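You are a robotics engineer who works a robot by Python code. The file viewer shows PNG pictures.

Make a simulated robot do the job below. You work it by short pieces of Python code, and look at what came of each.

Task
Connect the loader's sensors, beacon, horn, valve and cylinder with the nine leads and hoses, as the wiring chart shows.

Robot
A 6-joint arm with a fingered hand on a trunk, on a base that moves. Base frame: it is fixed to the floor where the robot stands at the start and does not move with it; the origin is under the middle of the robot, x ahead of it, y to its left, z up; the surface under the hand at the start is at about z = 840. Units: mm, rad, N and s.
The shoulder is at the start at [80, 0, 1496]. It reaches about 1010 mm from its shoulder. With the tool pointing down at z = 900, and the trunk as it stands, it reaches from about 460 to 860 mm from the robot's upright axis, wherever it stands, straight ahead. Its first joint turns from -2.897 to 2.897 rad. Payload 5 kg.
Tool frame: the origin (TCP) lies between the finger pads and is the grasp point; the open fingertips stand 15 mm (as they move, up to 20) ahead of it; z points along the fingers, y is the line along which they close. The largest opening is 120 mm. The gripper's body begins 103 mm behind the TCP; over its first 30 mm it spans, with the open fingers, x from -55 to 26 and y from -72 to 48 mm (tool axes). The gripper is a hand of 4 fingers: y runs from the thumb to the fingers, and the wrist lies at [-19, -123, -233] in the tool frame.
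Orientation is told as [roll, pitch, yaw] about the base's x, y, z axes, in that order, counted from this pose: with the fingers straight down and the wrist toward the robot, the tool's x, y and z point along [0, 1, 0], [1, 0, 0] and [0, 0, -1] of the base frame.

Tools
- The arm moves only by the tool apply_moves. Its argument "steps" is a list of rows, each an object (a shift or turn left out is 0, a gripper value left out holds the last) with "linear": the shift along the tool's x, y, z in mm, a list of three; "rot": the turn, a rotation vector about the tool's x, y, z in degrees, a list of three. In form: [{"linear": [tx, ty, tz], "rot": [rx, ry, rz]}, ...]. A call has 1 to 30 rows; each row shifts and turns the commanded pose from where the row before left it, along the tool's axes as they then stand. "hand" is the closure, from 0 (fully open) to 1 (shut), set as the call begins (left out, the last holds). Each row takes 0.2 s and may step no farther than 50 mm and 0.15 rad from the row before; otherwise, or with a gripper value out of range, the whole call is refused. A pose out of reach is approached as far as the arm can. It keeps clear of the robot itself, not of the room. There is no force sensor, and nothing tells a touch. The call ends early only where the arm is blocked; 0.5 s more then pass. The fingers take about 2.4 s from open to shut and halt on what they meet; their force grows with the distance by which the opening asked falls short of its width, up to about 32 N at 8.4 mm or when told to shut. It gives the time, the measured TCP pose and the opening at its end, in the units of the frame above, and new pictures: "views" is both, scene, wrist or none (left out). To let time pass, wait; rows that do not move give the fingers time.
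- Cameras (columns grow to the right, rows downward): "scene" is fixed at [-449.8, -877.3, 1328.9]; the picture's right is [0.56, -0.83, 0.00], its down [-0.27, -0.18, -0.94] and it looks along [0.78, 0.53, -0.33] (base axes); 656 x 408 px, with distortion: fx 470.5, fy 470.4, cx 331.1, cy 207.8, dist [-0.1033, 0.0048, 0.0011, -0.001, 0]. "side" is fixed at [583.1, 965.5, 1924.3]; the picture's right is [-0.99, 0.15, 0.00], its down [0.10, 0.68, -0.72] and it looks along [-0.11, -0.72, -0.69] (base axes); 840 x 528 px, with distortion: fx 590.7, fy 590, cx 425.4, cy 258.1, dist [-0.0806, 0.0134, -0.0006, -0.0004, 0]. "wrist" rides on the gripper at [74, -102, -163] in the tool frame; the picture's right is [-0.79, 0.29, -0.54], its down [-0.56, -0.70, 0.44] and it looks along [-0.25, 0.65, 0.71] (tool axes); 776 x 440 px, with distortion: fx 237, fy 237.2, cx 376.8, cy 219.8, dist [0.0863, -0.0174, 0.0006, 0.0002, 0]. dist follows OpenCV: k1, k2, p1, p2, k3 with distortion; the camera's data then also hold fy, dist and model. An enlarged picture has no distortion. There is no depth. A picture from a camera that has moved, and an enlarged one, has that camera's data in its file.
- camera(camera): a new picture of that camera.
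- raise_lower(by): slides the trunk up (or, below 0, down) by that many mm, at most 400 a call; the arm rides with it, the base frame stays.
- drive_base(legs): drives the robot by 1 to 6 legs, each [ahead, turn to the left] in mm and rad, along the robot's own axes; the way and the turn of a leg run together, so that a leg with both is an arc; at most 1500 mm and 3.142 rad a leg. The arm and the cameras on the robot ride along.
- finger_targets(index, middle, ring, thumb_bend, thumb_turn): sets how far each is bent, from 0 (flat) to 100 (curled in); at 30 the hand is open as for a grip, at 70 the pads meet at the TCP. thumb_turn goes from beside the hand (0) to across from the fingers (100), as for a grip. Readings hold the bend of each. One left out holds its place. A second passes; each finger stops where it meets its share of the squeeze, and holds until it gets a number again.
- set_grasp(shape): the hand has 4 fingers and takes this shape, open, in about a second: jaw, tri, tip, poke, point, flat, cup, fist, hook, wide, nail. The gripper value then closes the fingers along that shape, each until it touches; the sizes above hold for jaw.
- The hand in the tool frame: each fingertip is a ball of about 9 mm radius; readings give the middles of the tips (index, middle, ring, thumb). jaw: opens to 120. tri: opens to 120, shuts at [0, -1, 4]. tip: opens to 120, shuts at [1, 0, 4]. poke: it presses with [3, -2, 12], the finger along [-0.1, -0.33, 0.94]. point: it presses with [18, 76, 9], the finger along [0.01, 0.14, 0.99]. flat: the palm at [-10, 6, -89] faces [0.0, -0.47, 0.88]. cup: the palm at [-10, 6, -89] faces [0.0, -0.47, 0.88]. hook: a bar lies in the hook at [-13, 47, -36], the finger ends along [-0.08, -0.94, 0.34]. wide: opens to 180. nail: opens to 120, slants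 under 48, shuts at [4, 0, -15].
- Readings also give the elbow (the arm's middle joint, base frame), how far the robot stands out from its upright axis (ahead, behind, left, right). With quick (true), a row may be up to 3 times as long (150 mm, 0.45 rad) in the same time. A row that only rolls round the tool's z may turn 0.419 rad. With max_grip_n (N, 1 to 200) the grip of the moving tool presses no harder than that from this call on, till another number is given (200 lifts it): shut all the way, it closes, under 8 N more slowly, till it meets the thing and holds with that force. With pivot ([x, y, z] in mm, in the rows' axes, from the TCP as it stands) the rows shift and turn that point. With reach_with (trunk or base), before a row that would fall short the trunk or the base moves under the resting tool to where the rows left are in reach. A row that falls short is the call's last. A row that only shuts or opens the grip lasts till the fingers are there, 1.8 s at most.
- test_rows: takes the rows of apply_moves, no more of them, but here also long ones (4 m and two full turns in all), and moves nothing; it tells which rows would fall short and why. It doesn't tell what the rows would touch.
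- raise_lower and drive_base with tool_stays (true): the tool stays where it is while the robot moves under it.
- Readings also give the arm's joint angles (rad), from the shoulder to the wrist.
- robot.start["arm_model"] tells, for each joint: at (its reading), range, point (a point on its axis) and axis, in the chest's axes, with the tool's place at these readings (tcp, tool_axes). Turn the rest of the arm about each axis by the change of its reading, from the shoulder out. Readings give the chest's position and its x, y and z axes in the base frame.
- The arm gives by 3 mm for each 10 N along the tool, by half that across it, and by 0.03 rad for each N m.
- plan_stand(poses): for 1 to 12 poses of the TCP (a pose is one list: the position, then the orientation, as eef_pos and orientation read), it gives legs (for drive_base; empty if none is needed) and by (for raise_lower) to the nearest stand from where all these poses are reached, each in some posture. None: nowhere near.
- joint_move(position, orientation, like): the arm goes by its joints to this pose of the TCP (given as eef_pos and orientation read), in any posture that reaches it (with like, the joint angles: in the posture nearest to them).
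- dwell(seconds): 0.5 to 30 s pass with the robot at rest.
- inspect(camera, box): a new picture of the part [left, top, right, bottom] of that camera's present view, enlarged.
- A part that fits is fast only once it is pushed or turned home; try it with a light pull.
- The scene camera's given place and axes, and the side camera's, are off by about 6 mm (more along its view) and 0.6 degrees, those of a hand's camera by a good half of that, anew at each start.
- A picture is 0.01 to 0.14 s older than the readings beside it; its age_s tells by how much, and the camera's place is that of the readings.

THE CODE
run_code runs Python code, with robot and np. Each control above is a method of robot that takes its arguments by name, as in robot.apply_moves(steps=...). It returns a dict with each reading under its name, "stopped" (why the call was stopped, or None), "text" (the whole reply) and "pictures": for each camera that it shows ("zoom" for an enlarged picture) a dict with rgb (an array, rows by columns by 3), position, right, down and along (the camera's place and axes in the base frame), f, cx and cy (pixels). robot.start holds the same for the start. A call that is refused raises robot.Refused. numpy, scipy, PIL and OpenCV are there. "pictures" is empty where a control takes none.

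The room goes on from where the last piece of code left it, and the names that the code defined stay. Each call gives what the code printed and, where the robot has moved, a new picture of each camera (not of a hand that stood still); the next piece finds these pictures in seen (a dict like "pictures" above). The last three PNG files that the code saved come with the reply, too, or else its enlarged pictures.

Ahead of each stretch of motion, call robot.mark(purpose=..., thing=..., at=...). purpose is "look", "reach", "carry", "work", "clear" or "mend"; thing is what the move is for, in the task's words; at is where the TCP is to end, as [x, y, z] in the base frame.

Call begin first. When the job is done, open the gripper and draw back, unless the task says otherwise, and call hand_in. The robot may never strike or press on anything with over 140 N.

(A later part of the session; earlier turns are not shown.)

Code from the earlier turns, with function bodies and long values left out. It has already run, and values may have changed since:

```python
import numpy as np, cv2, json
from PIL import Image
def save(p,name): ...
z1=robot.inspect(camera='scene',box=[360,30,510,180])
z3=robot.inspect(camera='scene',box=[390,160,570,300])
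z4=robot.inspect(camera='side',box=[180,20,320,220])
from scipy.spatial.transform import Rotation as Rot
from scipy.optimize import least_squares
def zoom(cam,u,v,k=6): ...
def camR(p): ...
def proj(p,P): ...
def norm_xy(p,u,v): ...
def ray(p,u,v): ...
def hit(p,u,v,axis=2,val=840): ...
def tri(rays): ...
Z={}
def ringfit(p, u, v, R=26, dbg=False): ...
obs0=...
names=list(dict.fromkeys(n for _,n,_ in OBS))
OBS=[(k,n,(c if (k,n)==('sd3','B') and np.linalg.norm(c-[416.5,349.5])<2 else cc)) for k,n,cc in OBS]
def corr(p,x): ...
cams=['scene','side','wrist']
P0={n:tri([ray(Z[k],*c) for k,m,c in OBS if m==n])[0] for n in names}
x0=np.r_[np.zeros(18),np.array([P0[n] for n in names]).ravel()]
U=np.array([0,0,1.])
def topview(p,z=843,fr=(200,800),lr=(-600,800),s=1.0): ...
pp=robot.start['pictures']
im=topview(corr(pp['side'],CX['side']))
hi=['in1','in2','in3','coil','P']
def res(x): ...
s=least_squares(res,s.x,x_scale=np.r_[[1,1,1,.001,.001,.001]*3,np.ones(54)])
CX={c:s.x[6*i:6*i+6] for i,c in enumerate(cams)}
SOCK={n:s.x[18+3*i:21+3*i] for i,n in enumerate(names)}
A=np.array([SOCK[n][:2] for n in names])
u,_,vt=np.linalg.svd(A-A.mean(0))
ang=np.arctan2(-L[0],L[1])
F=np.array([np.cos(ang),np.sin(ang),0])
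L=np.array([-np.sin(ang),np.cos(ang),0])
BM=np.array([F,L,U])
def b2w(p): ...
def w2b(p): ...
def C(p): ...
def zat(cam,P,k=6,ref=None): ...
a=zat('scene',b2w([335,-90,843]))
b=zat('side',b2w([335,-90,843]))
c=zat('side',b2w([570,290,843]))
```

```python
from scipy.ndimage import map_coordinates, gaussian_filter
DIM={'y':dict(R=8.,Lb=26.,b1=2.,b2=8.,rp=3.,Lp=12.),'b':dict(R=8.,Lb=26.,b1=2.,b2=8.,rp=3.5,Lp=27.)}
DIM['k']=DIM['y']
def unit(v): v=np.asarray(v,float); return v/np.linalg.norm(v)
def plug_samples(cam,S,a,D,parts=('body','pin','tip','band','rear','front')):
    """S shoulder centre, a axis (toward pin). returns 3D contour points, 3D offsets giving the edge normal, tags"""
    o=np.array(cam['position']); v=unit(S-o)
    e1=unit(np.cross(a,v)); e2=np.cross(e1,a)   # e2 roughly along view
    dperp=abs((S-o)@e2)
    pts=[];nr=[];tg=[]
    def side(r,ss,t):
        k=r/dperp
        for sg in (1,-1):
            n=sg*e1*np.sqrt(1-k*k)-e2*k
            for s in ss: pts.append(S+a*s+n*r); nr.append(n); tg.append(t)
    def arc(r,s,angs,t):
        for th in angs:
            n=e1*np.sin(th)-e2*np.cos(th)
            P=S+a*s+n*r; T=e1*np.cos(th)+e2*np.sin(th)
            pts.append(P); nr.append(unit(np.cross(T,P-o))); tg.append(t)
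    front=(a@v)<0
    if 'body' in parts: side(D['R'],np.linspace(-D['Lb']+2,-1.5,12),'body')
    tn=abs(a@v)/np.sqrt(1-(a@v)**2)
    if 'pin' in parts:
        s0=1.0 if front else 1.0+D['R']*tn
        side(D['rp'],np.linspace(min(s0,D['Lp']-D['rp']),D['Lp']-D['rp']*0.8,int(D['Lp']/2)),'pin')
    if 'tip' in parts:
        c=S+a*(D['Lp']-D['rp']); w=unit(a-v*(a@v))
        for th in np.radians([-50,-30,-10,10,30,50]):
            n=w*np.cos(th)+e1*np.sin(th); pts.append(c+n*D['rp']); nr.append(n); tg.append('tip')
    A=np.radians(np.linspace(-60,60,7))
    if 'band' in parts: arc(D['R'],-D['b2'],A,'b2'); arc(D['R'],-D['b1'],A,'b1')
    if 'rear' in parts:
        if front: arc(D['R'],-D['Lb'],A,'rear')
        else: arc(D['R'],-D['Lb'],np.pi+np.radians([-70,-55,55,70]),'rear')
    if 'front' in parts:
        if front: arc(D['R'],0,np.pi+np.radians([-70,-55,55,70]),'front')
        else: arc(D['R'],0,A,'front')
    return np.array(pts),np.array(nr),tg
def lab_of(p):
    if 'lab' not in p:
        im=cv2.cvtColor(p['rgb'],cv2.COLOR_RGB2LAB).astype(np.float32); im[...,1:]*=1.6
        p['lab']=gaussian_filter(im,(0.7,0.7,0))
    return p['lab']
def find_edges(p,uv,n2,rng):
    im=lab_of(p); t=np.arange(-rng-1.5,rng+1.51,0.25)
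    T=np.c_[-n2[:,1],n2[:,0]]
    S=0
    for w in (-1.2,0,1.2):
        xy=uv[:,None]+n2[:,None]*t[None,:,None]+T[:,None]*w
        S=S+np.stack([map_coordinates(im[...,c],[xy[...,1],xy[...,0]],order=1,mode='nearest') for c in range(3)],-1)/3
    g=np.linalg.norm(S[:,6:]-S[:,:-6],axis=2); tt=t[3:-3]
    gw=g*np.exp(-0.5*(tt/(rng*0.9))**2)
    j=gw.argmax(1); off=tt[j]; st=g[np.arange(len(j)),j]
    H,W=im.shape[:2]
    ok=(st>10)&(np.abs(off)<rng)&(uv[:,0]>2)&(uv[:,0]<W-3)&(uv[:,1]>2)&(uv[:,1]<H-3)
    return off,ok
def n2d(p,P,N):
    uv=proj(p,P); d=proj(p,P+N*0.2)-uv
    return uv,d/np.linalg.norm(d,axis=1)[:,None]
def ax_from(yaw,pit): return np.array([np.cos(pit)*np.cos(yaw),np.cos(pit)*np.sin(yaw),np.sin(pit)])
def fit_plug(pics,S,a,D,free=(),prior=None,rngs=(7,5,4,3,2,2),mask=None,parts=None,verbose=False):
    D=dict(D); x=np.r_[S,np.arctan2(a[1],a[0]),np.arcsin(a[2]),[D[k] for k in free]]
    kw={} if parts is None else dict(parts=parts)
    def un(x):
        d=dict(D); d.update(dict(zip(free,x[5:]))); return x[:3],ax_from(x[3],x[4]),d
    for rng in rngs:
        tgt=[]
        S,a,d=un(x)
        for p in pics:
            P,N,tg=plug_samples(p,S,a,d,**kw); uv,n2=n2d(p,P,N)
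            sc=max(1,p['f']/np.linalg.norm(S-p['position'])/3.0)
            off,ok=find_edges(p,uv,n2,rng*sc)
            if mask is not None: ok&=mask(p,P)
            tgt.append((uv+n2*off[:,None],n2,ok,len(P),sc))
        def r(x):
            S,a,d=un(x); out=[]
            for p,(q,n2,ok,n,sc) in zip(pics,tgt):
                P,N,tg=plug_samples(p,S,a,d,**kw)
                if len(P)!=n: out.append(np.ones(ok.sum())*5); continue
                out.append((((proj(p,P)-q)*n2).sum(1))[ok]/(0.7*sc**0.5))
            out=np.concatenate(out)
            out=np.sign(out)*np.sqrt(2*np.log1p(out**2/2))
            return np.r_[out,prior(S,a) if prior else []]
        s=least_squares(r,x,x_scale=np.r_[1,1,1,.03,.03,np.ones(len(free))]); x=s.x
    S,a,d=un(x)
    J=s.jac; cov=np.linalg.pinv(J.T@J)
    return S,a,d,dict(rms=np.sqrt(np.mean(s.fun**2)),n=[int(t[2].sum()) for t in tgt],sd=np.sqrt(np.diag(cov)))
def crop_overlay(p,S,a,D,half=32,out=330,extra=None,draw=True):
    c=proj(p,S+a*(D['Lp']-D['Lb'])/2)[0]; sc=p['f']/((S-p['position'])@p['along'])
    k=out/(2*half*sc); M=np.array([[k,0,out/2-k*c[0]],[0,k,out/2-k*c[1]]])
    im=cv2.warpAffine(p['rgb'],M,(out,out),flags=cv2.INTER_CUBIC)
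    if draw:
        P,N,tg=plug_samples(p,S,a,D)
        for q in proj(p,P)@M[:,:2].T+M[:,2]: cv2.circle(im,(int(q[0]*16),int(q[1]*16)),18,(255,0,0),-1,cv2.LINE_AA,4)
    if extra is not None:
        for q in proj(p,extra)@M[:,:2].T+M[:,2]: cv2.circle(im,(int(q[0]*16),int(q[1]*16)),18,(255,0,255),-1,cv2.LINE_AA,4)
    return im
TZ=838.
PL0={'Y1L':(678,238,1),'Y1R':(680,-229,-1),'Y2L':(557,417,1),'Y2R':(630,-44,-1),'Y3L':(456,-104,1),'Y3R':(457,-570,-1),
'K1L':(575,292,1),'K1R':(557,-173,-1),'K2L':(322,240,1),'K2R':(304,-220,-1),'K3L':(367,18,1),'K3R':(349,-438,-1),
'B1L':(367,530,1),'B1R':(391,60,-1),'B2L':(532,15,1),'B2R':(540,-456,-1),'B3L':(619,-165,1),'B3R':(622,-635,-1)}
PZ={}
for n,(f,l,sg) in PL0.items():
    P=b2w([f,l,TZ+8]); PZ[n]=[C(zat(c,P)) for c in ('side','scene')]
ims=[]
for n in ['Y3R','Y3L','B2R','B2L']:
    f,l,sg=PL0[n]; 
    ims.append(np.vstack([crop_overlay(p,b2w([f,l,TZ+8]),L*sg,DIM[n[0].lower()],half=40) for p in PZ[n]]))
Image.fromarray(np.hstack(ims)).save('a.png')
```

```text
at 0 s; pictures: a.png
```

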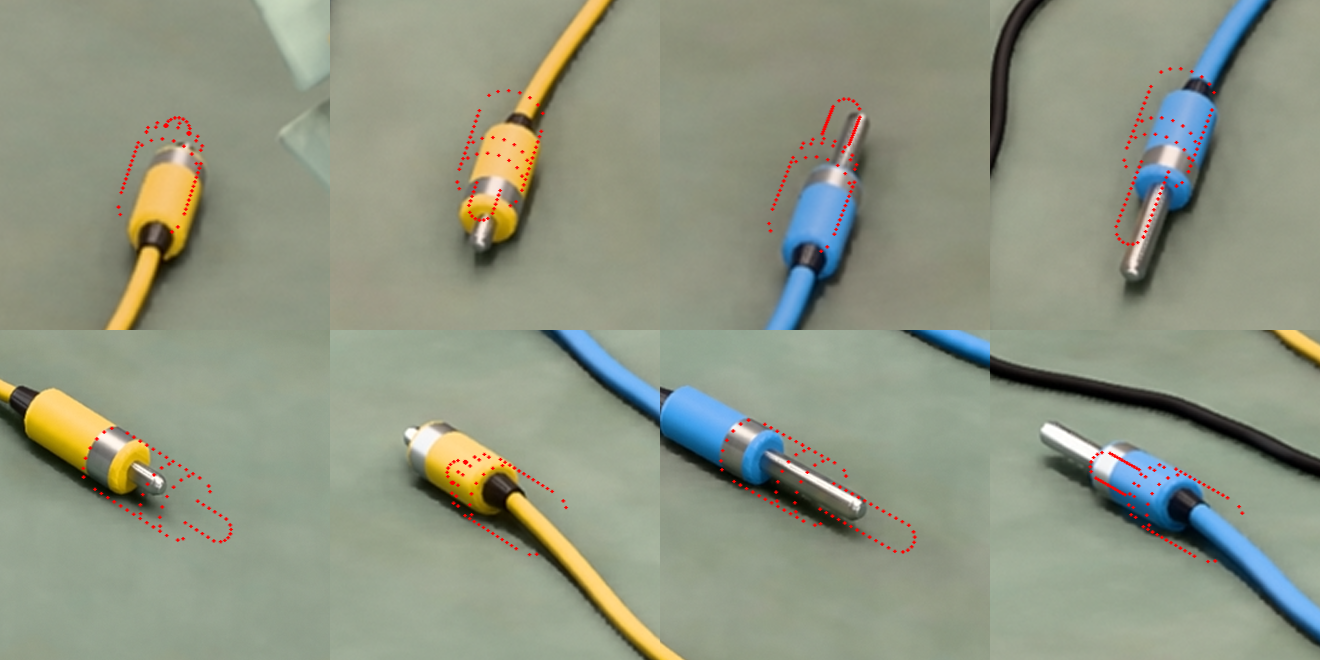

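```python
def grad_of(p):
    if 'gx' not in p:
        im=gaussian_filter(lab_of(p),(1.2,1.2,0))
        p['gy'],p['gx']=np.gradient(im,axis=(0,1))
    return p['gx'],p['gy']
def edge_score(p,uv,n2):
    gx,gy=grad_of(p); H,W=gx.shape[:2]
    i=np.clip(np.round(uv[...,1]).astype(int),0,H-1); j=np.clip(np.round(uv[...,0]).astype(int),0,W-1)
    g=np.linalg.norm(gx[i,j]*n2[...,0,None]+gy[i,j]*n2[...,1,None],axis=-1)
    return np.sqrt(np.minimum(g,25)).mean(-1)
def coarse(pics,S,a,D,offs,axes):
    best=(-1,)
    for ax in axes:
        sc=0
        for p in pics:
            P,N,tg=plug_samples(p,S,ax,D); uv,n2=n2d(p,P,N)
            d=proj(p,S+offs)-proj(p,S)
            sc=sc+edge_score(p,uv[None]+d[:,None],n2[None])
        j=sc.argmax()
        if sc[j]>best[0]: best=(sc[j],S+offs[j],ax)
    return best
def grid(*r): return np.stack(np.meshgrid(*r,indexing='ij'),-1).reshape(-1,len(r))
PL={}
ims=[]
for n in ['Y3R','Y3L','B2R','B2L']:
    f,l,sg=PL0[n]; y0=np.arctan2(*(L*sg)[1::-1])
    D=DIM[n[0].lower()]
    sc,S,a=coarse(PZ[n],b2w([f,l,TZ+8]),L*sg,D,b2w(grid(np.arange(-10,8,1.),np.arange(-5,25,1.),np.arange(-6,5,1.))),[ax_from(y0+d,0) for d in np.radians(np.arange(-12,13,4))])
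    S,a,d,info=fit_plug(PZ[n],S,a,D,free=('R','Lb','b1','b2','rp','Lp'))
    print(n,round(sc,2),w2b(S).round(1),w2b(a).round(3),{k:round(v,2) for k,v in d.items()},info['rms'].round(2),info['n'])
    ims.append(np.vstack([crop_overlay(p,S,a,d,half=32) for p in PZ[n]]))
Image.fromarray(np.hstack(ims)).save('a.png')
```

```text
Y3R 6.42 [ 453. -554.  849.] [-0. -1.  0.] {'R': np.float64(8.0), 'Lb': np.float64(26.0), 'b1': np.float64(2.0), 'b2': np.float64(8.0), 'rp': np.float64(3.0), 'Lp': np.float64(12.0)} 1.17 [59, 49]
Y3L 6.55 [454.  -87.9 849.1] [ 0.068  0.998 -0.003] {'R': np.float64(7.94), 'Lb': np.float64(26.27), 'b1': np.float64(1.36), 'b2': np.float64(7.65), 'rp': np.float64(2.73), 'Lp': np.float64(12.0)} 0.99 [49, 57]
B2R 6.41 [ 534.9 -437.1  847.1] [-0.022 -0.999 -0.023] {'R': np.float64(7.23), 'Lb': np.float64(25.76), 'b1': np.float64(0.31), 'b2': np.float64(5.73), 'rp': np.float64(3.8), 'Lp': np.float64(28.0)} 0.83 [73, 59]
B2L 6.7 [526.4  26.5 849.3] [-0.025  1.     0.015] {'R': np.float64(7.85), 'Lb': np.float64(26.33), 'b1': np.float64(1.07), 'b2': np.float64(7.28), 'rp': np.float64(3.32), 'Lp': np.float64(28.0)} 1.01 [78, 73]
at 0 s; pictures: a.png
```

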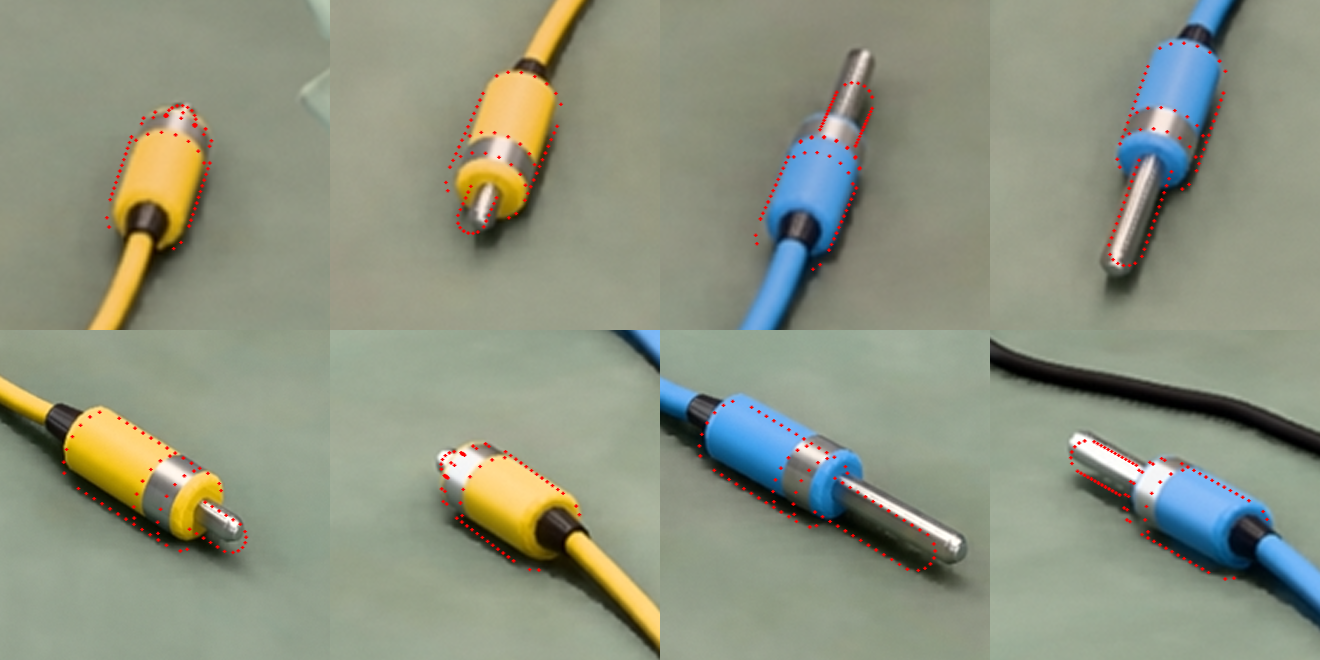

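```python
import inspect as _ins
def plug_samples(cam,S,a,D,parts=('body','pin','tip','band','rear','front')):
    o=np.array(cam['position']); v=unit(S-o)
    e1=unit(np.cross(a,v)); e2=np.cross(e1,a)
    dperp=abs((S-o)@e2)
    pts=[];nr=[];tg=[]
    def side(r,ss,t):
        k=r/dperp
        for sg in (1,-1):
            n=sg*e1*np.sqrt(1-k*k)-e2*k
            pts.append(S+np.outer(ss,a)+n*r); nr.append(np.tile(n,(len(ss),1))); tg.extend([t]*len(ss))
    def arc(r,s,th,t):
        n=np.outer(np.sin(th),e1)-np.outer(np.cos(th),e2); P=S+a*s+n*r; T=np.outer(np.cos(th),e1)+np.outer(np.sin(th),e2)
        N=np.cross(T,P-o); pts.append(P); nr.append(N/np.linalg.norm(N,axis=1)[:,None]); tg.extend([t]*len(th))
    front=(a@v)<0
    if 'body' in parts: side(D['R'],np.linspace(-D['Lb']+2,-1.5,12),'body')
    tn=abs(a@v)/np.sqrt(1-(a@v)**2)
    if 'pin' in parts:
        s0=1.0 if front else 1.0+D['R']*tn
        side(D['rp'],np.linspace(min(s0,D['Lp']-D['rp']),D['Lp']-D['rp']*0.8,D['np']),'pin')
    if 'tip' in parts:
        c=S+a*(D['Lp']-D['rp']); w=unit(a-v*(a@v)); th=np.radians([-50,-30,-10,10,30,50])
        n=np.outer(np.cos(th),w)+np.outer(np.sin(th),e1); pts.append(c+n*D['rp']); nr.append(n); tg.extend(['tip']*6)
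    A=np.radians(np.linspace(-60,60,7)); B=np.pi+np.radians([-70,-55,55,70]); A4=np.radians([-55,-25,25,55])
    if 'band' in parts: arc(D['R'],-D['b2'],A,'b2'); arc(D['R'],-D['b1'],A,'b1')
    if 'rear' in parts: arc(D['R']-0.4,-D['Lb']+0.3,A4 if front else B,'rear')
    if 'front' in parts: arc(D['R']-0.4,-0.3,B if front else A4,'front')
    return np.vstack(pts),np.vstack(nr),tg
DIM={'y':dict(R=7.,Lb=26.,b1=2.,b2=8.,rp=2.5,Lp=10.,np=4),'b':dict(R=7.,Lb=26.,b1=2.,b2=8.,rp=3.0,Lp=28.,np=12)}
DIM['k']=DIM['y']
ims=[]
for n in ['Y3R','Y3L','B2R','B2L']:
    f,l,sg=PL0[n]; y0=np.arctan2(*(L*sg)[1::-1])
    D=DIM[n[0].lower()]
    sc,S,a=coarse(PZ[n],b2w([f,l,TZ+8]),L*sg,D,b2w(grid(np.arange(-10,8,.7),np.arange(-5,25,.7),np.arange(-3,9,.7))),[ax_from(y0+d,0) for d in np.radians(np.arange(-8,9,2))])
    S,a,d,info=fit_plug(PZ[n],S,a,D,free=('R','Lb','b1','b2','rp','Lp'),rngs=(3,3,2,2))
    print(n,round(sc,2),w2b(S).round(1),w2b(a).round(3),{k:round(float(v),2) for k,v in d.items()},info['rms'].round(2),info['n'])
    ims.append(np.vstack([crop_overlay(p,S,a,d,half=32) for p in PZ[n]]))
Image.fromarray(np.hstack(ims)).save('a.png')
```

```text
Y3R 7.28 [ 453.2 -555.6  850.5] [ 0.025 -0.999 -0.031] {'R': 6.9, 'Lb': 29.16, 'b1': 2.04, 'b2': 8.83, 'rp': 1.9, 'Lp': 9.66, 'np': 4.0} 0.61 [60, 59]
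Y3L 7.54 [452.4 -86.1 850.5] [-0.027  1.     0.009] {'R': 6.84, 'Lb': 29.71, 'b1': 1.57, 'b2': 8.54, 'rp': 2.19, 'Lp': 8.65, 'np': 4.0} 0.62 [60, 57]
B2R 6.64 [ 534.9 -441.9  850.5] [ 0.033 -0.999 -0.015] {'R': 6.91, 'Lb': 29.28, 'b1': 2.03, 'b2': 8.81, 'rp': 2.25, 'Lp': 28.29, 'np': 12.0} 0.47 [72, 75]
B2L 6.98 [526.8  27.5 850.4] [-0.05   0.999  0.007] {'R': 6.78, 'Lb': 29.33, 'b1': 1.47, 'b2': 8.34, 'rp': 2.64, 'Lp': 29.13, 'np': 12.0} 0.7 [76, 74]
at 0 s; pictures: a.png
```

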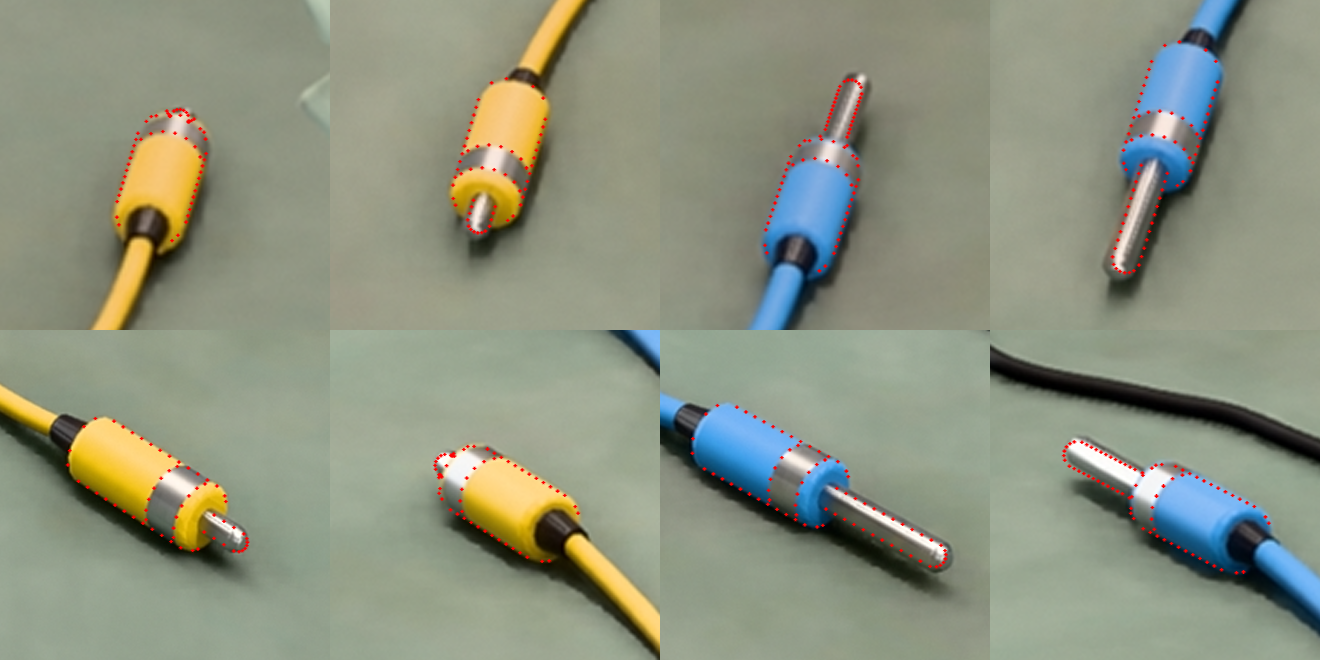

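```python
DIM={'y':dict(R=6.95,Lb=29.7,b1=1.9,b2=8.8,rp=2.4,Lp=9.8,np=4),'b':dict(R=6.95,Lb=29.7,b1=1.9,b2=8.8,rp=2.9,Lp=29.8,np=12)}
DIM['k']=DIM['y']; TZ=843.5
ims=[]
for n,(f,l,sg) in PL0.items():
    y0=np.arctan2(*(L*sg)[1::-1]); D=DIM[n[0].lower()]
    pics=PZ[n]
    sc,S,a=coarse(pics,b2w([f,l,TZ+7]),L*sg,D,b2w(grid(np.arange(-12,8,.7),np.arange(-8,25,.7),np.arange(-1.4,1.5,.7))),[ax_from(y0+d,0) for d in np.radians(np.arange(-16,17,2))])
    S,a,d,info=fit_plug(pics,S,a,D,rngs=(3,2,2))
    PL[n]=(S,a)
    print(n,round(sc,2),w2b(S).round(1),w2b(a).round(3),info['rms'].round(2),info['n'])
    ims.append(np.vstack([crop_overlay(p,S,a,d,half=36,out=150) for p in pics]))
Image.fromarray(np.vstack([np.hstack(ims[:9]),np.hstack(ims[9:])])).save('a.png')
AM=robot.start['arm_model']; JI=[0,1,3,4,5,6]
Q0=np.array(AM['at'])[JI]; QR=np.array(AM['range'])[JI]; JP=np.array(AM['point'])[JI]; JA=np.array([unit(AM['axis'][i]) for i in JI])
R0=np.array(AM['tool_axes']).T; T0=np.array(AM['tcp'])
print(R0)
def rod(a,t):
    K=np.array([[0,-a[2],a[1]],[a[2],0,-a[0]],[-a[1],a[0],0]]); return np.eye(3)+np.sin(t)*K+(1-np.cos(t))*K@K
def fk(q,full=False):
    R=np.eye(3);t=np.zeros(3);ps=[];axs=[]
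    for i in range(6):
        ps.append(R@JP[i]+t); axs.append(R@JA[i])
        Ri=rod(JA[i],q[i]-Q0[i]); t=t+R@(JP[i]-Ri@JP[i]); R=R@Ri
    return (R@T0+t,R@R0,np.array(ps),np.array(axs)) if full else (R@T0+t,R@R0)
def ik(p,R,q,chest=(0,0,1496.5),head=0.,it=40):
    Rc=rod(U,head); p=Rc.T@(np.asarray(p)-np.asarray(chest)); R=Rc.T@R; q=np.array(q,float)
    for i in range(it):
        pc,Rcur,ps,axs=fk(q,True)
        e=np.r_[(p-pc)/300,Rot.from_matrix(R@Rcur.T).as_rotvec()]
        if np.linalg.norm(e)<1e-4: return q,True
        J=np.vstack([np.cross(axs,pc-ps).T/300,axs.T])
        dq=J.T@np.linalg.solve(J@J.T+1e-4*np.eye(6),e); dq*=min(1,0.4/np.abs(dq).max()); q=q+dq
    return q,False
def margin(q): return np.minimum(q-QR[:,0],QR[:,1]-q)
RB=np.array([[0,1,0],[1,0,0],[0,0,-1.]]).T
def R_of(o): return Rot.from_euler('xyz',o).as_matrix()@RB
def o_of(R): return Rot.from_matrix(R@RB.T).as_euler('xyz')
def Rgrip(a,th,roll=0.):
    a=unit(a); y=unit(np.cross(-U,a)); dn=np.cross(a,y)
    t=np.radians(th); x=a*np.cos(t)-dn*np.sin(t); z=a*np.sin(t)+dn*np.cos(t)
    return rod(a,np.radians(roll))@np.array([x,y,z]).T
print(Rgrip(L,0).round(2), o_of(Rgrip(L,0)))
```

```text
Y1L 8.12 [673.4 250.8 850.2] [-0.015  1.    -0.006] 0.51 [54, 55]
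Y1R 7.79 [ 673.5 -219.4  850.2] [-0.001 -1.    -0.008] 0.49 [57, 59]
Y2L 8.01 [552.7 428.5 850.1] [-0.155  0.988 -0.005] 0.48 [56, 52]
Y2R 7.79 [624.8 -36.1 850.1] [ 0.163 -0.987 -0.012] 0.6 [58, 60]
Y3L 7.91 [452.7 -86.1 850.2] [-0.009  1.    -0.009] 0.68 [57, 58]
Y3R 7.58 [ 453.2 -555.5  850.5] [ 0.019 -1.    -0.022] 0.77 [60, 59]
K1L 7.23 [571.2 303.8 849.5] [0.016 1.    0.013] 0.92 [53, 45]
K1R 7.22 [ 551.6 -165.   850.1] [-0.033 -0.999 -0.025] 0.74 [55, 55]
K2L 6.9 [319.2 254.8 849.8] [ 0.005  1.    -0.03 ] 0.79 [53, 52]
K2R 6.26 [ 301.4 -212.4  849.8] [-0.048 -0.998 -0.029] 0.98 [53, 37]
K3L 6.75 [364.7  35.  850.1] [ 0.184  0.981 -0.062] 0.89 [54, 48]
K3R 6.49 [ 347.1 -424.5  850.3] [ 0.01  -0.999 -0.032] 0.83 [59, 46]
B1L 6.75 [363.8 538.6 850.4] [-0.057  0.998  0.004] 0.63 [70, 72]
B1R 6.8 [387.9  68.3 850.2] [ 0.047 -0.999 -0.012] 0.75 [73, 75]
B2L 7.17 [527.1  27.8 850.1] [-0.033  0.999 -0.006] 0.71 [69, 74]
B2R 6.79 [ 534.4 -442.   850.5] [-0.003 -1.    -0.011] 0.82 [71, 75]
B3L 7.17 [ 613.7 -147.2  850.4] [-0.046  0.999  0.002] 0.73 [76, 71]
B3R 6.71 [ 613.9 -616.8  850.6] [-0.026 -1.    -0.01 ] 0.82 [69, 75]
[[ 2.e-04  1.e+00 -4.e-04]
 [ 1.e+00 -2.e-04 -7.e-04]
 [-7.e-04 -4.e-04 -1.e+00]]
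[[ 0.36  0.93  0.  ]
 [ 0.93 -0.36  0.  ]
 [ 0.    0.   -1.  ]] [ 0.          0.         -0.37188923]
at 0 s; pictures: a.png
```

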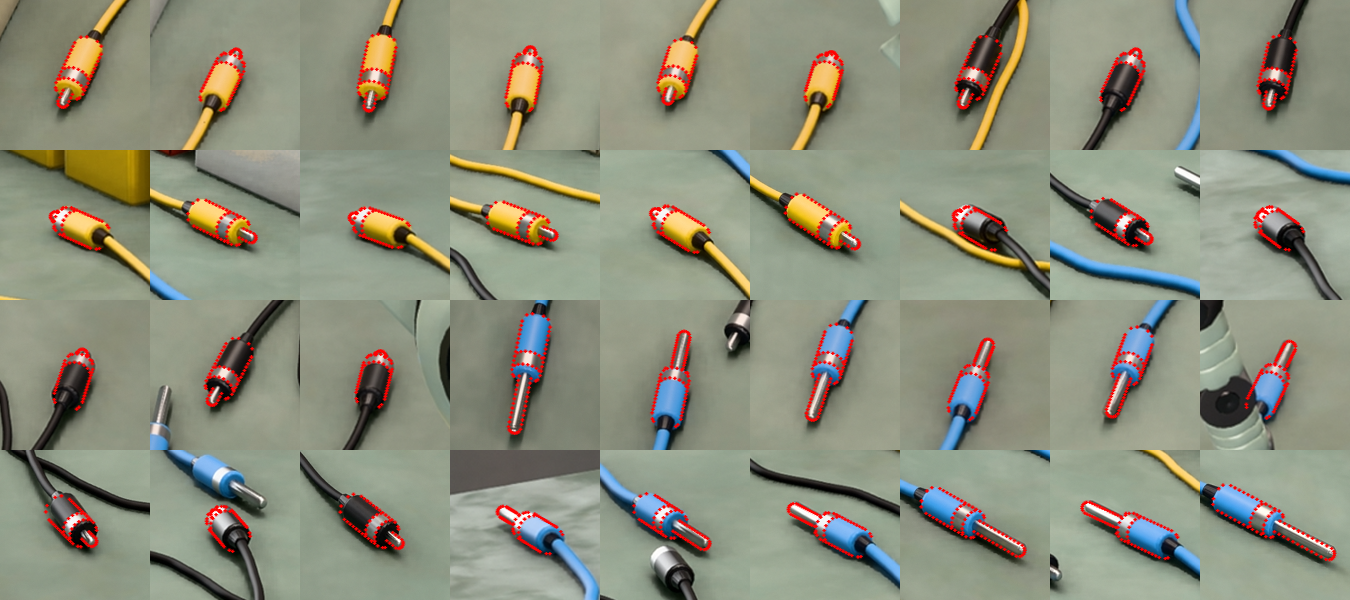

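```python
def ik_all(p,R,chest=(0,0,1496.5),head=0.):
    sols=[]
    Rc=rod(U,head); w=Rc.T@(p+R@np.array([-19,-123,-233.])-np.array(chest))-JP[1]
    if np.linalg.norm(w)>752: return []
    q1=-np.arctan2(w[1],w[0])
    for q5,q6 in [(0,-1.2),(1.5,-1.2),(-1.5,-1.2),(0,1.2),(2.5,1.2),(-2.5,1.2)]:
      for q7 in (-2,2):
        q,ok=ik(p,R,[q1,0.5,1.3,q5,q6,q7],chest,head,it=25)
        if ok:
            q=(q+np.pi)%(2*np.pi)-np.pi
            if q[2]>0 and abs(q[0]-q1)<0.5 and not any(np.abs(q-s).max()<0.02 for s in sols): sols.append(q)
    return sorted(sols,key=lambda q:q[4]>0)
def show(n,p,R,chest,head=0.):
    s=[q for q in ik_all(p,R,chest,head)]
    print(n,' | '.join(f"{q.round(2)} m{margin(q).min():.2f}" for q in s) or 'none')
np.set_printoptions(linewidth=200,suppress=True)
for zc in (1496,1350):
    print('chest',zc)
    for n,(S,a) in PL.items(): show(n,S-a*18+U*4,Rgrip(a,25),(0,0,zc))
    for n in ['gate','tray','part','in1','out1','out3','horn','coil','A','shut','filter']: show(n,SOCK[n]-F*18,Rgrip(F,25),(0,0,zc))
```

```text
chest 1496
Y1L [ 0.19  0.28  1.24  0.32 -0.81  0.17] m1.19 | [ 0.19  0.28  1.24 -2.82  0.81 -2.97] m0.04
Y1R none
Y2L [-0.21  0.19  1.37  0.08 -0.8   0.54] m1.20 | [-0.21  0.18  1.37 -3.06  0.8  -2.6 ] m-0.20
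Y2R none
Y3L [ 1.14 -0.05  1.65  0.73 -1.39 -0.69] m0.61 | [ 1.14 -0.05  1.65 -2.41  1.39  2.45] m0.45
Y3R none
K1L [ 0.01  0.05  1.53  0.14 -0.82  0.47] m1.03 | [ 0.01  0.04  1.53 -3.    0.82 -2.67] m-0.14
K1R [ 0.49  0.78  0.38 -0.39 -1.8  -3.05] m-0.04 | [0.49 0.77 0.38 2.75 1.81 0.1 ] m0.11
K2L [-0.31 -0.55  2.03 -0.2  -0.76  0.92] m0.53 | [-0.31 -0.55  2.03  2.94  0.76 -2.22] m-0.08
K2R [ 0.7  -0.01  1.61 -0.58 -2.11  2.83] m-0.11 | [ 0.7  -0.01  1.61  2.56  2.11 -0.31] m-0.11
K3L [ 0.93 -0.51  2.03  0.6  -1.05 -0.42] m0.54 | [ 0.92 -0.51  2.03 -2.54  1.05  2.72] m0.28
K3R [ 1.06  0.35  1.15 -0.7  -1.77  2.53] m0.23 | [ 1.06  0.35  1.15  2.45  1.77 -0.61] m0.23
B1L [-0.76  0.07  1.51 -0.47 -0.95  1.37] m1.06 | [-0.76  0.07  1.51  2.68  0.95 -1.77] m0.19
B1R [-0.02  0.22  1.32 -0.14 -2.29 -2.71] m-0.28 | [-0.02  0.22  1.32  3.    2.29  0.43] m-0.28
B2L [ 0.76 -0.04  1.64  0.64 -1.17 -0.41] m0.84 | [ 0.76 -0.04  1.64 -2.5   1.17  2.74] m0.27
B2R none
B3L [ 1.01  0.4   1.04  0.75 -1.23 -0.72] m0.78 | [ 1.01  0.4   1.05 -2.39  1.23  2.42] m0.47
B3R none
gate none
tray none
part none
in1 [-0.15  0.56  1.11 -0.76 -1.65  2.17] m0.36 | [-0.15  0.56  1.11  2.38  1.65 -0.97] m0.36
out1 [-0.15  0.59  0.87 -0.76 -1.49  2.32] m0.51 | [-0.15  0.59  0.87  2.38  1.5  -0.83] m0.48
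out3 [ 0.04  0.42  1.15 -0.75 -1.44  2.1 ] m0.56 | [ 0.04  0.42  1.15  2.39  1.44 -1.04] m0.47
horn [ 0.36  0.34  1.28 -0.69 -1.27  1.82] m0.74 | [ 0.36  0.34  1.28  2.45  1.27 -1.32] m0.41
coil [ 0.51  0.35  1.44 -0.6  -1.32  1.59] m0.69 | [ 0.51  0.35  1.44  2.54  1.32 -1.56] m0.32
A [ 0.56  0.36  1.24 -0.62 -1.13  1.66] m0.87 | [ 0.56  0.36  1.24  2.52  1.13 -1.48] m0.34
shut [ 0.93  0.64  0.78 -0.49 -0.78  1.4 ] m0.74 | [ 0.93  0.64  0.78  2.65  0.78 -1.74] m0.21
filter [ 1.04  0.82  0.61 -0.39 -0.75  1.24] m0.58 | [ 1.04  0.82  0.61  2.75  0.75 -1.9 ] m0.11
chest 1350
Y1L [ 0.19  0.29  1.65  0.25 -1.22  0.31] m0.79 | [ 0.19  0.29  1.65 -2.89  1.22 -2.83] m-0.03
Y1R none
Y2L [-0.21  0.21  1.76  0.06 -1.22  0.58] m0.79 | [-0.21  0.21  1.76 -3.08  1.22 -2.57] m-0.22
Y2R [ 0.24  0.78  0.81 -0.46 -2.22  3.09] m-0.22 | [ 0.24  0.78  0.81  2.69  2.22 -0.05] m-0.22
Y3L [ 1.14 -0.01  2.04  0.73 -1.72 -0.4 ] m0.29 | [ 1.14 -0.01  2.04 -2.41  1.72  2.74] m0.26
Y3R [ 1.11  0.87  0.64 -0.72 -1.75  2.48] m0.26 | [ 1.11  0.87  0.64  2.42  1.75 -0.66] m0.26
K1L [ 0.01  0.08  1.92  0.11 -1.24  0.53] m0.65 | [ 0.01  0.08  1.92 -3.03  1.24 -2.61] m-0.17
K1R [ 0.49  0.62  1.13 -0.53 -2.33  2.94] m-0.33 | [ 0.49  0.62  1.13  2.61  2.33 -0.2 ] m-0.33
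K2L [-0.31 -0.54  2.46 -0.15 -1.19  0.83] m0.11 | [-0.31 -0.54  2.46  2.99  1.19 -2.31] m-0.13
K2R [ 0.7   0.04  1.99 -0.82 -2.44  2.47] m-0.44 | [ 0.7   0.04  1.99  2.32  2.45 -0.67] m-0.44
K3L [ 0.92 -0.49  2.45  0.52 -1.43 -0.17] m0.12 | [ 0.92 -0.49  2.45 -2.63  1.43  2.97] m0.03
K3R [ 1.06  0.36  1.56 -0.81 -2.09  2.22] m-0.08 | [ 1.06  0.36  1.56  2.34  2.09 -0.92] m-0.08
B1L [-0.76  0.11  1.9  -0.38 -1.34  1.18] m0.67 | [-0.76  0.11  1.9   2.76  1.34 -1.96] m0.11
B1R [-0.02  0.24  1.72 -0.25 -2.7  -2.84] m-0.69 | [-0.02  0.24  1.72  2.89  2.7   0.3 ] m-0.69
B2L [ 0.76  0.    2.02  0.58 -1.52 -0.15] m0.49 | [ 0.76  0.    2.03 -2.56  1.52  2.99] m0.01
B2R [ 0.9   0.88  0.62 -0.66 -1.88  2.68] m0.13 | [ 0.9   0.88  0.62  2.48  1.88 -0.47] m0.12
B3L [ 1.01  0.4   1.49  0.7  -1.56 -0.43] m0.45 | [ 1.01  0.4   1.49 -2.44  1.56  2.71] m0.29
B3R none
gate none
tray [-0.36  0.94  0.63 -0.75 -1.72  2.39] m0.28 | [-0.36  0.94  0.63  2.39  1.72 -0.75] m0.28
part [-0.28  0.74  1.03 -0.78 -1.8   2.2 ] m0.20 | [-0.28  0.74  1.03  2.36  1.8  -0.95] m0.20
in1 [-0.15  0.63  1.42 -0.82 -1.92  1.89] m0.09 | [-0.15  0.63  1.42  2.32  1.92 -1.25] m0.09
out1 [-0.15  0.58  1.31 -0.79 -1.81  2.01] m0.20 | [-0.15  0.58  1.31  2.35  1.81 -1.13] m0.20
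out3 [ 0.04  0.46  1.52 -0.76 -1.74  1.82] m0.26 | [ 0.04  0.46  1.52  2.38  1.74 -1.32] m0.26
horn [ 0.36  0.39  1.63 -0.65 -1.59  1.57] m0.42 | [ 0.36  0.39  1.63  2.49  1.59 -1.57] m0.37
coil [ 0.51  0.46  1.72 -0.58 -1.64  1.37] m0.37 | [ 0.51  0.46  1.72  2.56  1.64 -1.77] m0.30
A [ 0.56  0.41  1.6  -0.56 -1.47  1.43] m0.53 | [ 0.56  0.41  1.6   2.58  1.47 -1.71] m0.28
shut [ 0.93  0.62  1.25 -0.37 -1.19  1.18] m0.82 | [ 0.93  0.62  1.25  2.78  1.19 -1.96] m0.09
filter [ 1.04  0.8   1.08 -0.29 -1.17  1.06] m0.84 | [ 1.04  0.8   1.08  2.86  1.17 -2.08] m0.01
at 0 s; pictures: none, as the robot has not moved
```

```python
robot.mark(purpose='reach',thing='plug of a hose',at=[494.8,-332.8,1108.3])
r=robot.set_grasp(shape='tip'); print(r['text'])
a=zat('scene',np.array([480,-333,1170.]),k=4); save(a,'a.png')
b=zat('side',np.array([480,-333,1170.]),k=5); save(b,'b.png')
HZ=[C(a),C(b)]
```

```text
t: 0.9
eef_pos: [494.6, -332.8, 1108.4]
orientation: [0.001, 0.0, 0.0]
opening: 115.9
shape: tip
bend: [32.0, 90.0, 94.0, 30.0, 97.0]
fingertips: [[-0.1, 64.1, 5.0], [-11.7, -4.2, -49.4], [-32.5, -9.9, -63.6], [-0.4, -70.7, 2.4]]
joint angles: [0.88, 0.38, 0.0, 1.969, 0.504, -1.862, -0.609]
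elbow: [201.0, -144.3, 1134.6]
trunk travel left (down, up): [-775.0, 65.0]
robot x, y, heading: [0.1, 0.5, 0.001]
stands out: [570.0, 296.0, 338.0, 406.0]
chest position: [-0.7, -0.3, 1496.5]
chest axes: [[1.0, 0.0, 0.0], [0.0, 1.0, 0.0001], [0.0, -0.0001, 1.0]]
at 1 s; pictures: scene, wrist, side, a.png, b.png
```

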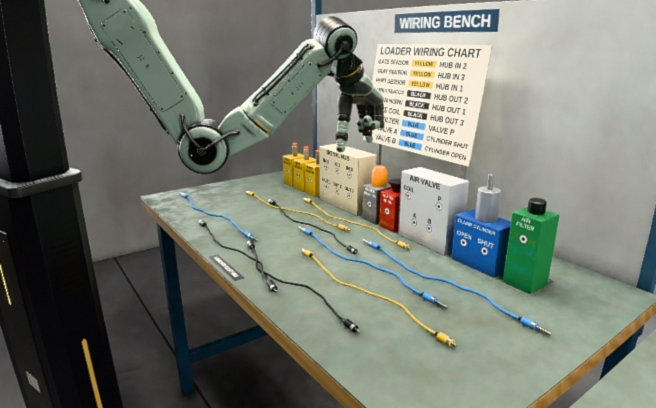

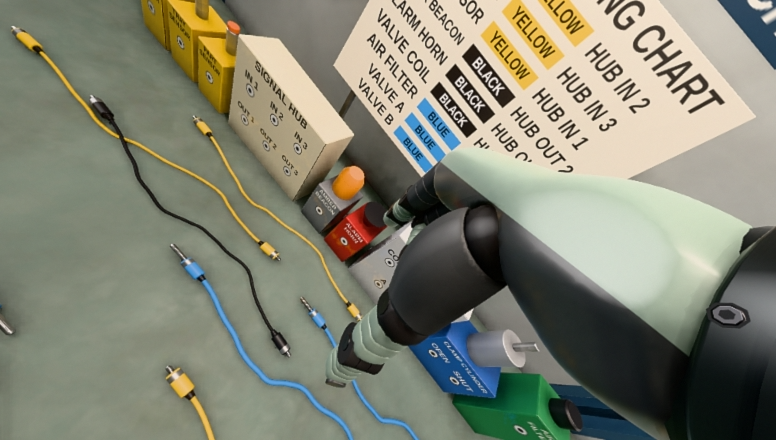

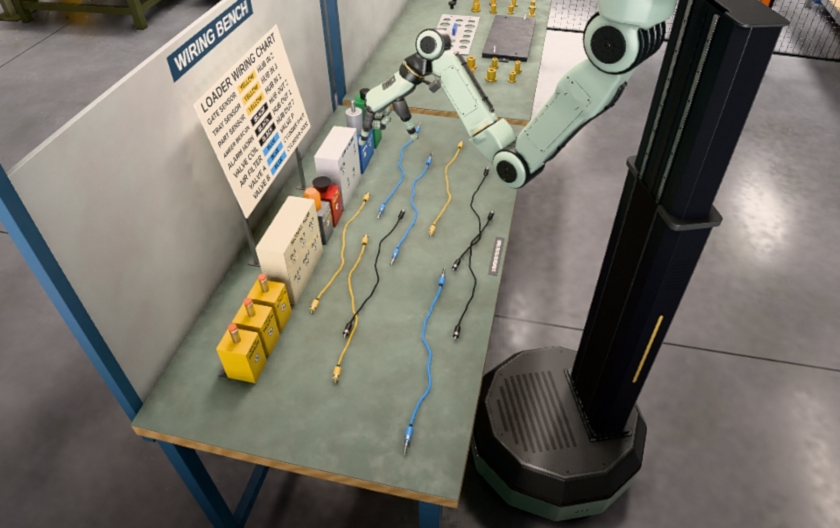

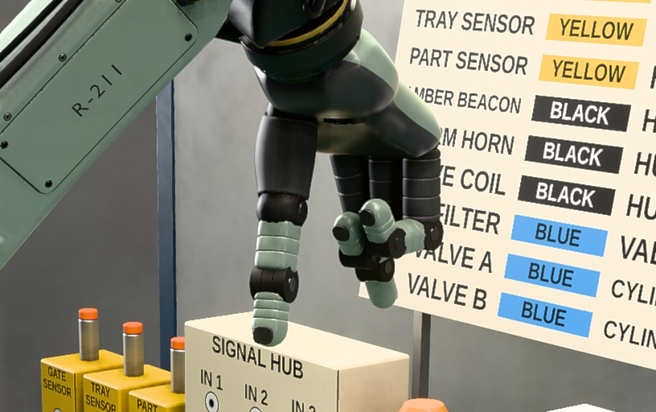

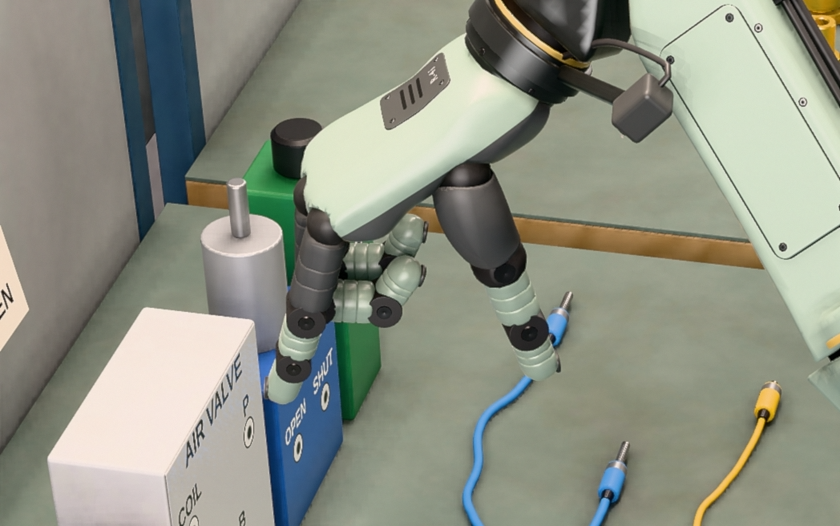

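```python
def pose(r): return np.array(r['eef_pos'],float),R_of(r['orientation'])
p,R=pose(r)
def tool_hit(pic,u,v,x):
    o,d=ray(pic,u,v); o=R.T@(o-p); d=R.T@d; return (o+d*(x-o[0])/d[0]).round(0)
a,b=HZ
for n,uv,x in [('iPIP',(306,324),18),('iDIP',(292,369),14),('itip',(283,388),0),('iMCP',(322,225),18),('mDIP',(385,311),-2),('mtip',(408,272),-12),('tMP',(509,275),11),('tIP',(529,333),10),('ttip',(541,364),0),('tbase',(466,185),0),('cam',(643,107),74)]:
    print(n,tool_hit(b,*uv,x))
for n,uv,x in [('rPIP',(434,236),-50),('rDIP',(396,243),-46),('rtip',(372,212),-33),('rMCP',(422,160),-40),('ttip',(268,330),0),('itip',(383,295),0)]:
    print(n,tool_hit(a,*uv,x))
ft=np.array(r['fingertips'])@R.T+p
print(proj(a,ft).round(0),proj(b,ft).round(0))
# device tops
def onF(pic,u,v,f):
    o,d=ray(C(pic),u,v); return w2b(o+d*(f-o@F)/(d@F)).round(0)
for k,n,uv,f in [('sc1','gate TL',(77,64),720.7),('sc1','part TR',(268,135),720.7),('sc1','hub TL',(295,5),720.7),('sc1','hub TR',(526,78),720.7),('sc1','hub BL',(297,321),720.7),('sc1','sensor top',(215,10),751),('sc2','beacon TL',(21,90),720.7),('sc2','valve TL',(248,8),720.7),('sc2','valve TR',(537,95),720.7),('sc2','valve BL',(231,383),720.7),('sc2','horn top',(210,70),751),('sc3','cyl TL',(122,90),720.7),('sc3','cyl TR',(380,183),720.7),('sc3','cyl BL',(99,341),720.7),('sc3','fil TL',(458,73),720.7),('sc3','fil TR',(636,126),720.7)]:
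    print(n,onF(Z[k],*uv,f))
zz=dict(z3['pictures']['zoom']); zz['cam']='scene'
print('rod',onF(zz,353,45,755),'cap',onF(zz,492,120,755))
zz=dict(z1['pictures']['zoom']); zz['cam']='scene'; z4p=dict(z4['pictures']['zoom']); z4p['cam']='side'
for u1,u2 in [((171,47),(275,227)),((482,45),(489,18)),((414,375),(581,285))]:
    P,e=tri([ray(C(zz),*u1),ray(C(z4p),*u2)]); print('chart',w2b(P).round(0),np.round(e,1))
```

```text
iPIP [ 18.  46. -44.]
iDIP [ 14.  55. -16.]
itip [ 0. 60.  3.]
iMCP [ 18.  34. -98.]
mDIP [ -2.   5. -36.]
mtip [-12.  -9. -51.]
tMP [ 11. -58. -58.]
tIP [ 10. -68. -23.]
ttip [ -0. -75.   2.]
tbase [   0.  -39. -104.]
cam [  74. -116. -177.]
rPIP [-50.  24. -45.]
rDIP [-46. -15. -46.]
rtip [-33. -20. -63.]
rMCP [-40.  25. -88.]
ttip [  0. -78.  -2.]
itip [ 0. 56.  0.]
[[389. 300.]
 [353. 229.]
 [380. 209.]
 [275. 335.]] [[275. 391.]
 [399. 276.]
 [404. 230.]
 [533. 365.]]
gate TL [721. 472. 946.]
part TR [721. 264. 945.]
hub TL [ 721.  236. 1022.]
hub TR [ 721.   40. 1020.]
hub BL [721. 237. 845.]
sensor top [751. 363. 994.]
beacon TL [721.  14. 947.]
valve TL [ 721. -139. 1021.]
valve TR [ 721. -300. 1020.]
valve BL [ 721. -140.  845.]
horn top [751. -85. 975.]
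cyl TL [ 721. -324.  956.]
cyl TR [ 721. -444.  956.]
cyl BL [ 721. -324.  845.]
fil TL [ 721. -469. 1006.]
fil TR [ 721. -537. 1007.]
rod [ 755. -382. 1061.] cap [ 755. -501. 1033.]
chart [ 894.  167. 1334.] [0.1 0.1]
chart [ 894. -253. 1334.] [0. 0.]
chart [ 842. -255. 1040.] [0.1 0.1]
at 1 s; pictures: none, as the robot has not moved
```

```python
def Rg(a,typ,th=None,roll=0.):
    # typ 'n': pin along tool +x ; 'm': pin along tool -x. roll>0 leans the wrist to the thumb side
    if typ=='n': return Rgrip(a,25 if th is None else th,-roll)
    return Rgrip(-np.asarray(a),-(40 if th is None else th),-roll)
print(w2b((Rg(L,'n',25,8)@np.array([-19,-123,-233.]))),w2b((Rg(L,'n',25,0)@np.array([-19,-123,-233.]))),w2b((Rg(-L,'m',40,8)@np.array([-19,-123,-233.]))))
jobs=[('B3L','n'),('B3R','m'),('Y1R','m'),('Y2R','m'),('K1R','m'),('K1L','n'),('B2R','m'),('B2L','n'),('K3L','n'),('K3R','m'),('K2L','n'),('K2R','m'),('Y1L','n'),('Y2L','n'),('Y3L','n'),('B1L','n')]
ins=[('shut','n'),('tray','m'),('gate','m'),('A','m'),('beacon','m'),('out2','n'),('B','m'),('open','n'),('coil','m'),('out3','n'),('in3','n'),('out1','n'),('horn','m'),('part','n'),('in1','m'),('in2','n'),('filter','n'),('P','n')]
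def best(p,R,zc):
    s=[q for q in ik_all(p,R,(0,0,zc)) if q[4]<0]
    return f"{s[0].round(1)} {margin(s[0]).min():5.2f}" if s else 'none'
for n,t in jobs:
    S,a=PL[n]; print(n,t,' | '.join(best(S-a*18+U*4,Rg(a,t),zc) for zc in (1496,1440,1390)))
for n,t in ins: print(n,t,' | '.join(best(SOCK[n]-F*18,Rg(F,t),zc) for zc in (1496,1440,1390)))
```

```text
[-150.07459165 -115.68990294  184.04473179] [-123.         -115.68990294  203.13996741] [-148.34346649  135.21466864  171.72713628]
B3L n [ 1.   0.4  1.   0.8 -1.2 -0.7]  0.78 | [ 1.   0.4  1.2  0.7 -1.4 -0.6]  0.64 | [ 1.   0.4  1.4  0.7 -1.5 -0.5]  0.54
B3R m none | none | [ 1.2  0.8  0.7  0.2 -0.5 -1.2]  0.62
Y1R m [ 0.6  0.3  1.2 -0.6 -0.7 -0.1]  1.16 | [ 0.6  0.3  1.4 -0.5 -0.9 -0.3]  1.13 | [ 0.6  0.3  1.5 -0.5 -1.  -0.4]  1.00
Y2R m [ 0.2  0.1  1.5 -0.7 -0.9  0. ]  1.10 | [ 0.2  0.1  1.6 -0.6 -1.  -0.1]  0.92 | [ 0.2  0.1  1.8 -0.6 -1.2 -0.2]  0.79
K1R m [ 0.5 -0.   1.6 -0.6 -0.9 -0.1]  0.95 | [ 0.5 -0.   1.8 -0.6 -1.  -0.2]  0.79 | [ 0.5 -0.   1.9 -0.5 -1.1 -0.3]  0.65
K1L n [ 0.   0.   1.5  0.1 -0.8  0.5]  1.03 | [ 0.   0.   1.7  0.1 -1.   0.5]  0.87 | [ 0.   0.1  1.8  0.1 -1.1  0.5]  0.74
B2R m [ 1.1  0.2  1.3  0.1 -0.6 -1. ]  1.25 | [ 1.1  0.2  1.5  0.1 -0.8 -1. ]  1.10 | [ 1.1  0.2  1.6  0.1 -0.9 -1. ]  0.97
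B2L n [ 0.8 -0.   1.6  0.6 -1.2 -0.4]  0.84 | [ 0.8 -0.   1.8  0.6 -1.3 -0.3]  0.71 | [ 0.8 -0.   1.9  0.6 -1.4 -0.2]  0.59
K3L n [ 0.9 -0.5  2.   0.6 -1.1 -0.4]  0.54 | [ 0.9 -0.5  2.2  0.6 -1.2 -0.3]  0.37 | [ 0.9 -0.5  2.3  0.5 -1.3 -0.2]  0.23
K3R m [ 1.5 -0.1  1.7  0.5 -0.8 -1.6]  0.90 | [ 1.5 -0.1  1.8  0.4 -0.9 -1.5]  0.73 | [ 1.5 -0.1  2.   0.4 -1.1 -1.4]  0.60
K2L n [-0.3 -0.5  2.  -0.2 -0.8  0.9]  0.53 | [-0.3 -0.6  2.2 -0.2 -0.9  0.9]  0.36 | [-0.3 -0.6  2.4 -0.2 -1.1  0.8]  0.21
K2R m [ 1.  -0.6  2.  -0.1 -0.5 -0.8]  0.55 | [ 1.  -0.6  2.2 -0.1 -0.7 -0.8]  0.38 | [ 1.  -0.6  2.3 -0.1 -0.8 -0.8]  0.23
Y1L n [ 0.2  0.3  1.2  0.3 -0.8  0.2]  1.19 | [ 0.2  0.3  1.4  0.3 -1.   0.2]  1.03 | [ 0.2  0.3  1.6  0.3 -1.1  0.3]  0.89
Y2L n [-0.2  0.2  1.4  0.1 -0.8  0.5]  1.20 | [-0.2  0.2  1.5  0.1 -1.   0.6]  1.03 | [-0.2  0.2  1.7  0.1 -1.1  0.6]  0.90
Y3L n [ 1.1 -0.1  1.7  0.7 -1.4 -0.7]  0.61 | [ 1.1 -0.1  1.8  0.7 -1.5 -0.6]  0.49 | [ 1.1 -0.   1.9  0.7 -1.6 -0.5]  0.38
B1L n [-0.8  0.1  1.5 -0.5 -1.   1.4]  1.06 | [-0.8  0.1  1.7 -0.4 -1.1  1.3]  0.89 | [-0.8  0.1  1.8 -0.4 -1.2  1.2]  0.76
shut n [ 0.9  0.6  0.8 -0.5 -0.8  1.4]  0.74 | [ 0.9  0.6  1.  -0.4 -1.   1.3]  0.97 | [ 0.9  0.6  1.2 -0.4 -1.1  1.2]  0.91
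tray m [-0.   0.4  1.1  0.5 -0.7 -1.6]  1.08 | [-0.   0.4  1.3  0.5 -0.9 -1.5]  1.11 | [-0.   0.4  1.4  0.4 -1.  -1.5]  0.98
gate m [-0.2  0.5  0.9  0.5 -0.6 -1.5]  0.89 | [-0.2  0.5  1.1  0.4 -0.8 -1.4]  1.10 | [-0.2  0.5  1.3  0.3 -0.9 -1.4]  1.08
A m [ 1.   0.6  0.7  0.9 -1.4 -2.6]  0.38 | [ 1.   0.6  1.   0.9 -1.5 -2.5]  0.51 | [ 1.   0.6  1.1  0.9 -1.6 -2.3]  0.42
beacon m [ 0.7  0.4  1.2  0.9 -1.3 -2.3]  0.72 | [ 0.7  0.4  1.4  0.8 -1.4 -2.2]  0.63 | [ 0.7  0.4  1.5  0.8 -1.5 -2. ]  0.54
out2 n [-0.1  0.5  1.  -0.8 -1.5  2.2]  0.53 | [-0.1  0.5  1.2 -0.8 -1.6  2.1]  0.40 | [-0.1  0.5  1.3 -0.8 -1.7  2. ]  0.30
B m none | [ 1.   0.7  0.8  0.9 -1.5 -2.6]  0.42 | [ 1.   0.7  0.9  0.9 -1.6 -2.4]  0.42
open n [ 0.8  0.5  1.  -0.5 -0.9  1.4]  0.94 | [ 0.8  0.5  1.2 -0.5 -1.1  1.4]  0.95 | [ 0.8  0.5  1.3 -0.4 -1.2  1.3]  0.82
coil m [ 0.9  0.5  1.1  0.9 -1.5 -2.4]  0.50 | [ 0.9  0.6  1.2  0.9 -1.6 -2.3]  0.40 | [ 0.9  0.6  1.3  0.9 -1.7 -2.2]  0.32
out3 n [ 0.   0.4  1.1 -0.8 -1.4  2.1]  0.56 | [ 0.   0.4  1.3 -0.7 -1.6  2. ]  0.44 | [ 0.   0.4  1.4 -0.8 -1.7  1.9]  0.34
in3 n [ 0.   0.4  1.3 -0.7 -1.6  2. ]  0.42 | [ 0.   0.4  1.5 -0.8 -1.7  1.9]  0.31 | [ 0.   0.5  1.6 -0.8 -1.8  1.8]  0.22
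out1 n [-0.1  0.6  0.9 -0.8 -1.5  2.3]  0.51 | [-0.1  0.6  1.1 -0.8 -1.6  2.2]  0.38 | [-0.1  0.6  1.2 -0.8 -1.7  2.1]  0.28
horn m [ 0.8  0.4  1.1  0.9 -1.3 -2.4]  0.59 | [ 0.8  0.4  1.3  0.9 -1.4 -2.3]  0.56 | [ 0.8  0.4  1.4  0.9 -1.5 -2.2]  0.47
part n none | [-0.3  0.8  0.7 -0.8 -1.6  2.4]  0.41 | [-0.3  0.7  0.9 -0.8 -1.7  2.3]  0.29
in1 m [ 0.3  0.3  1.5  0.7 -1.1 -1.8]  0.87 | [ 0.3  0.3  1.6  0.6 -1.3 -1.7]  0.75 | [ 0.3  0.4  1.7  0.6 -1.4 -1.6]  0.64
in2 n [-0.1  0.5  1.2 -0.8 -1.6  2.1]  0.38 | [-0.1  0.5  1.4 -0.8 -1.7  2. ]  0.27 | [-0.1  0.5  1.5 -0.8 -1.8  1.9]  0.18
filter n [ 1.   0.8  0.6 -0.4 -0.7  1.2]  0.58 | [ 1.   0.8  0.9 -0.3 -0.9  1.1]  0.82 | [ 1.   0.8  1.  -0.3 -1.1  1.1]  0.93
P n [ 0.7  0.4  1.3 -0.5 -1.2  1.4]  0.81 | [ 0.7  0.4  1.5 -0.5 -1.3  1.4]  0.68 | [ 0.7  0.5  1.6 -0.5 -1.4  1.3]  0.57
at 1 s; pictures: none, as the robot has not moved
```

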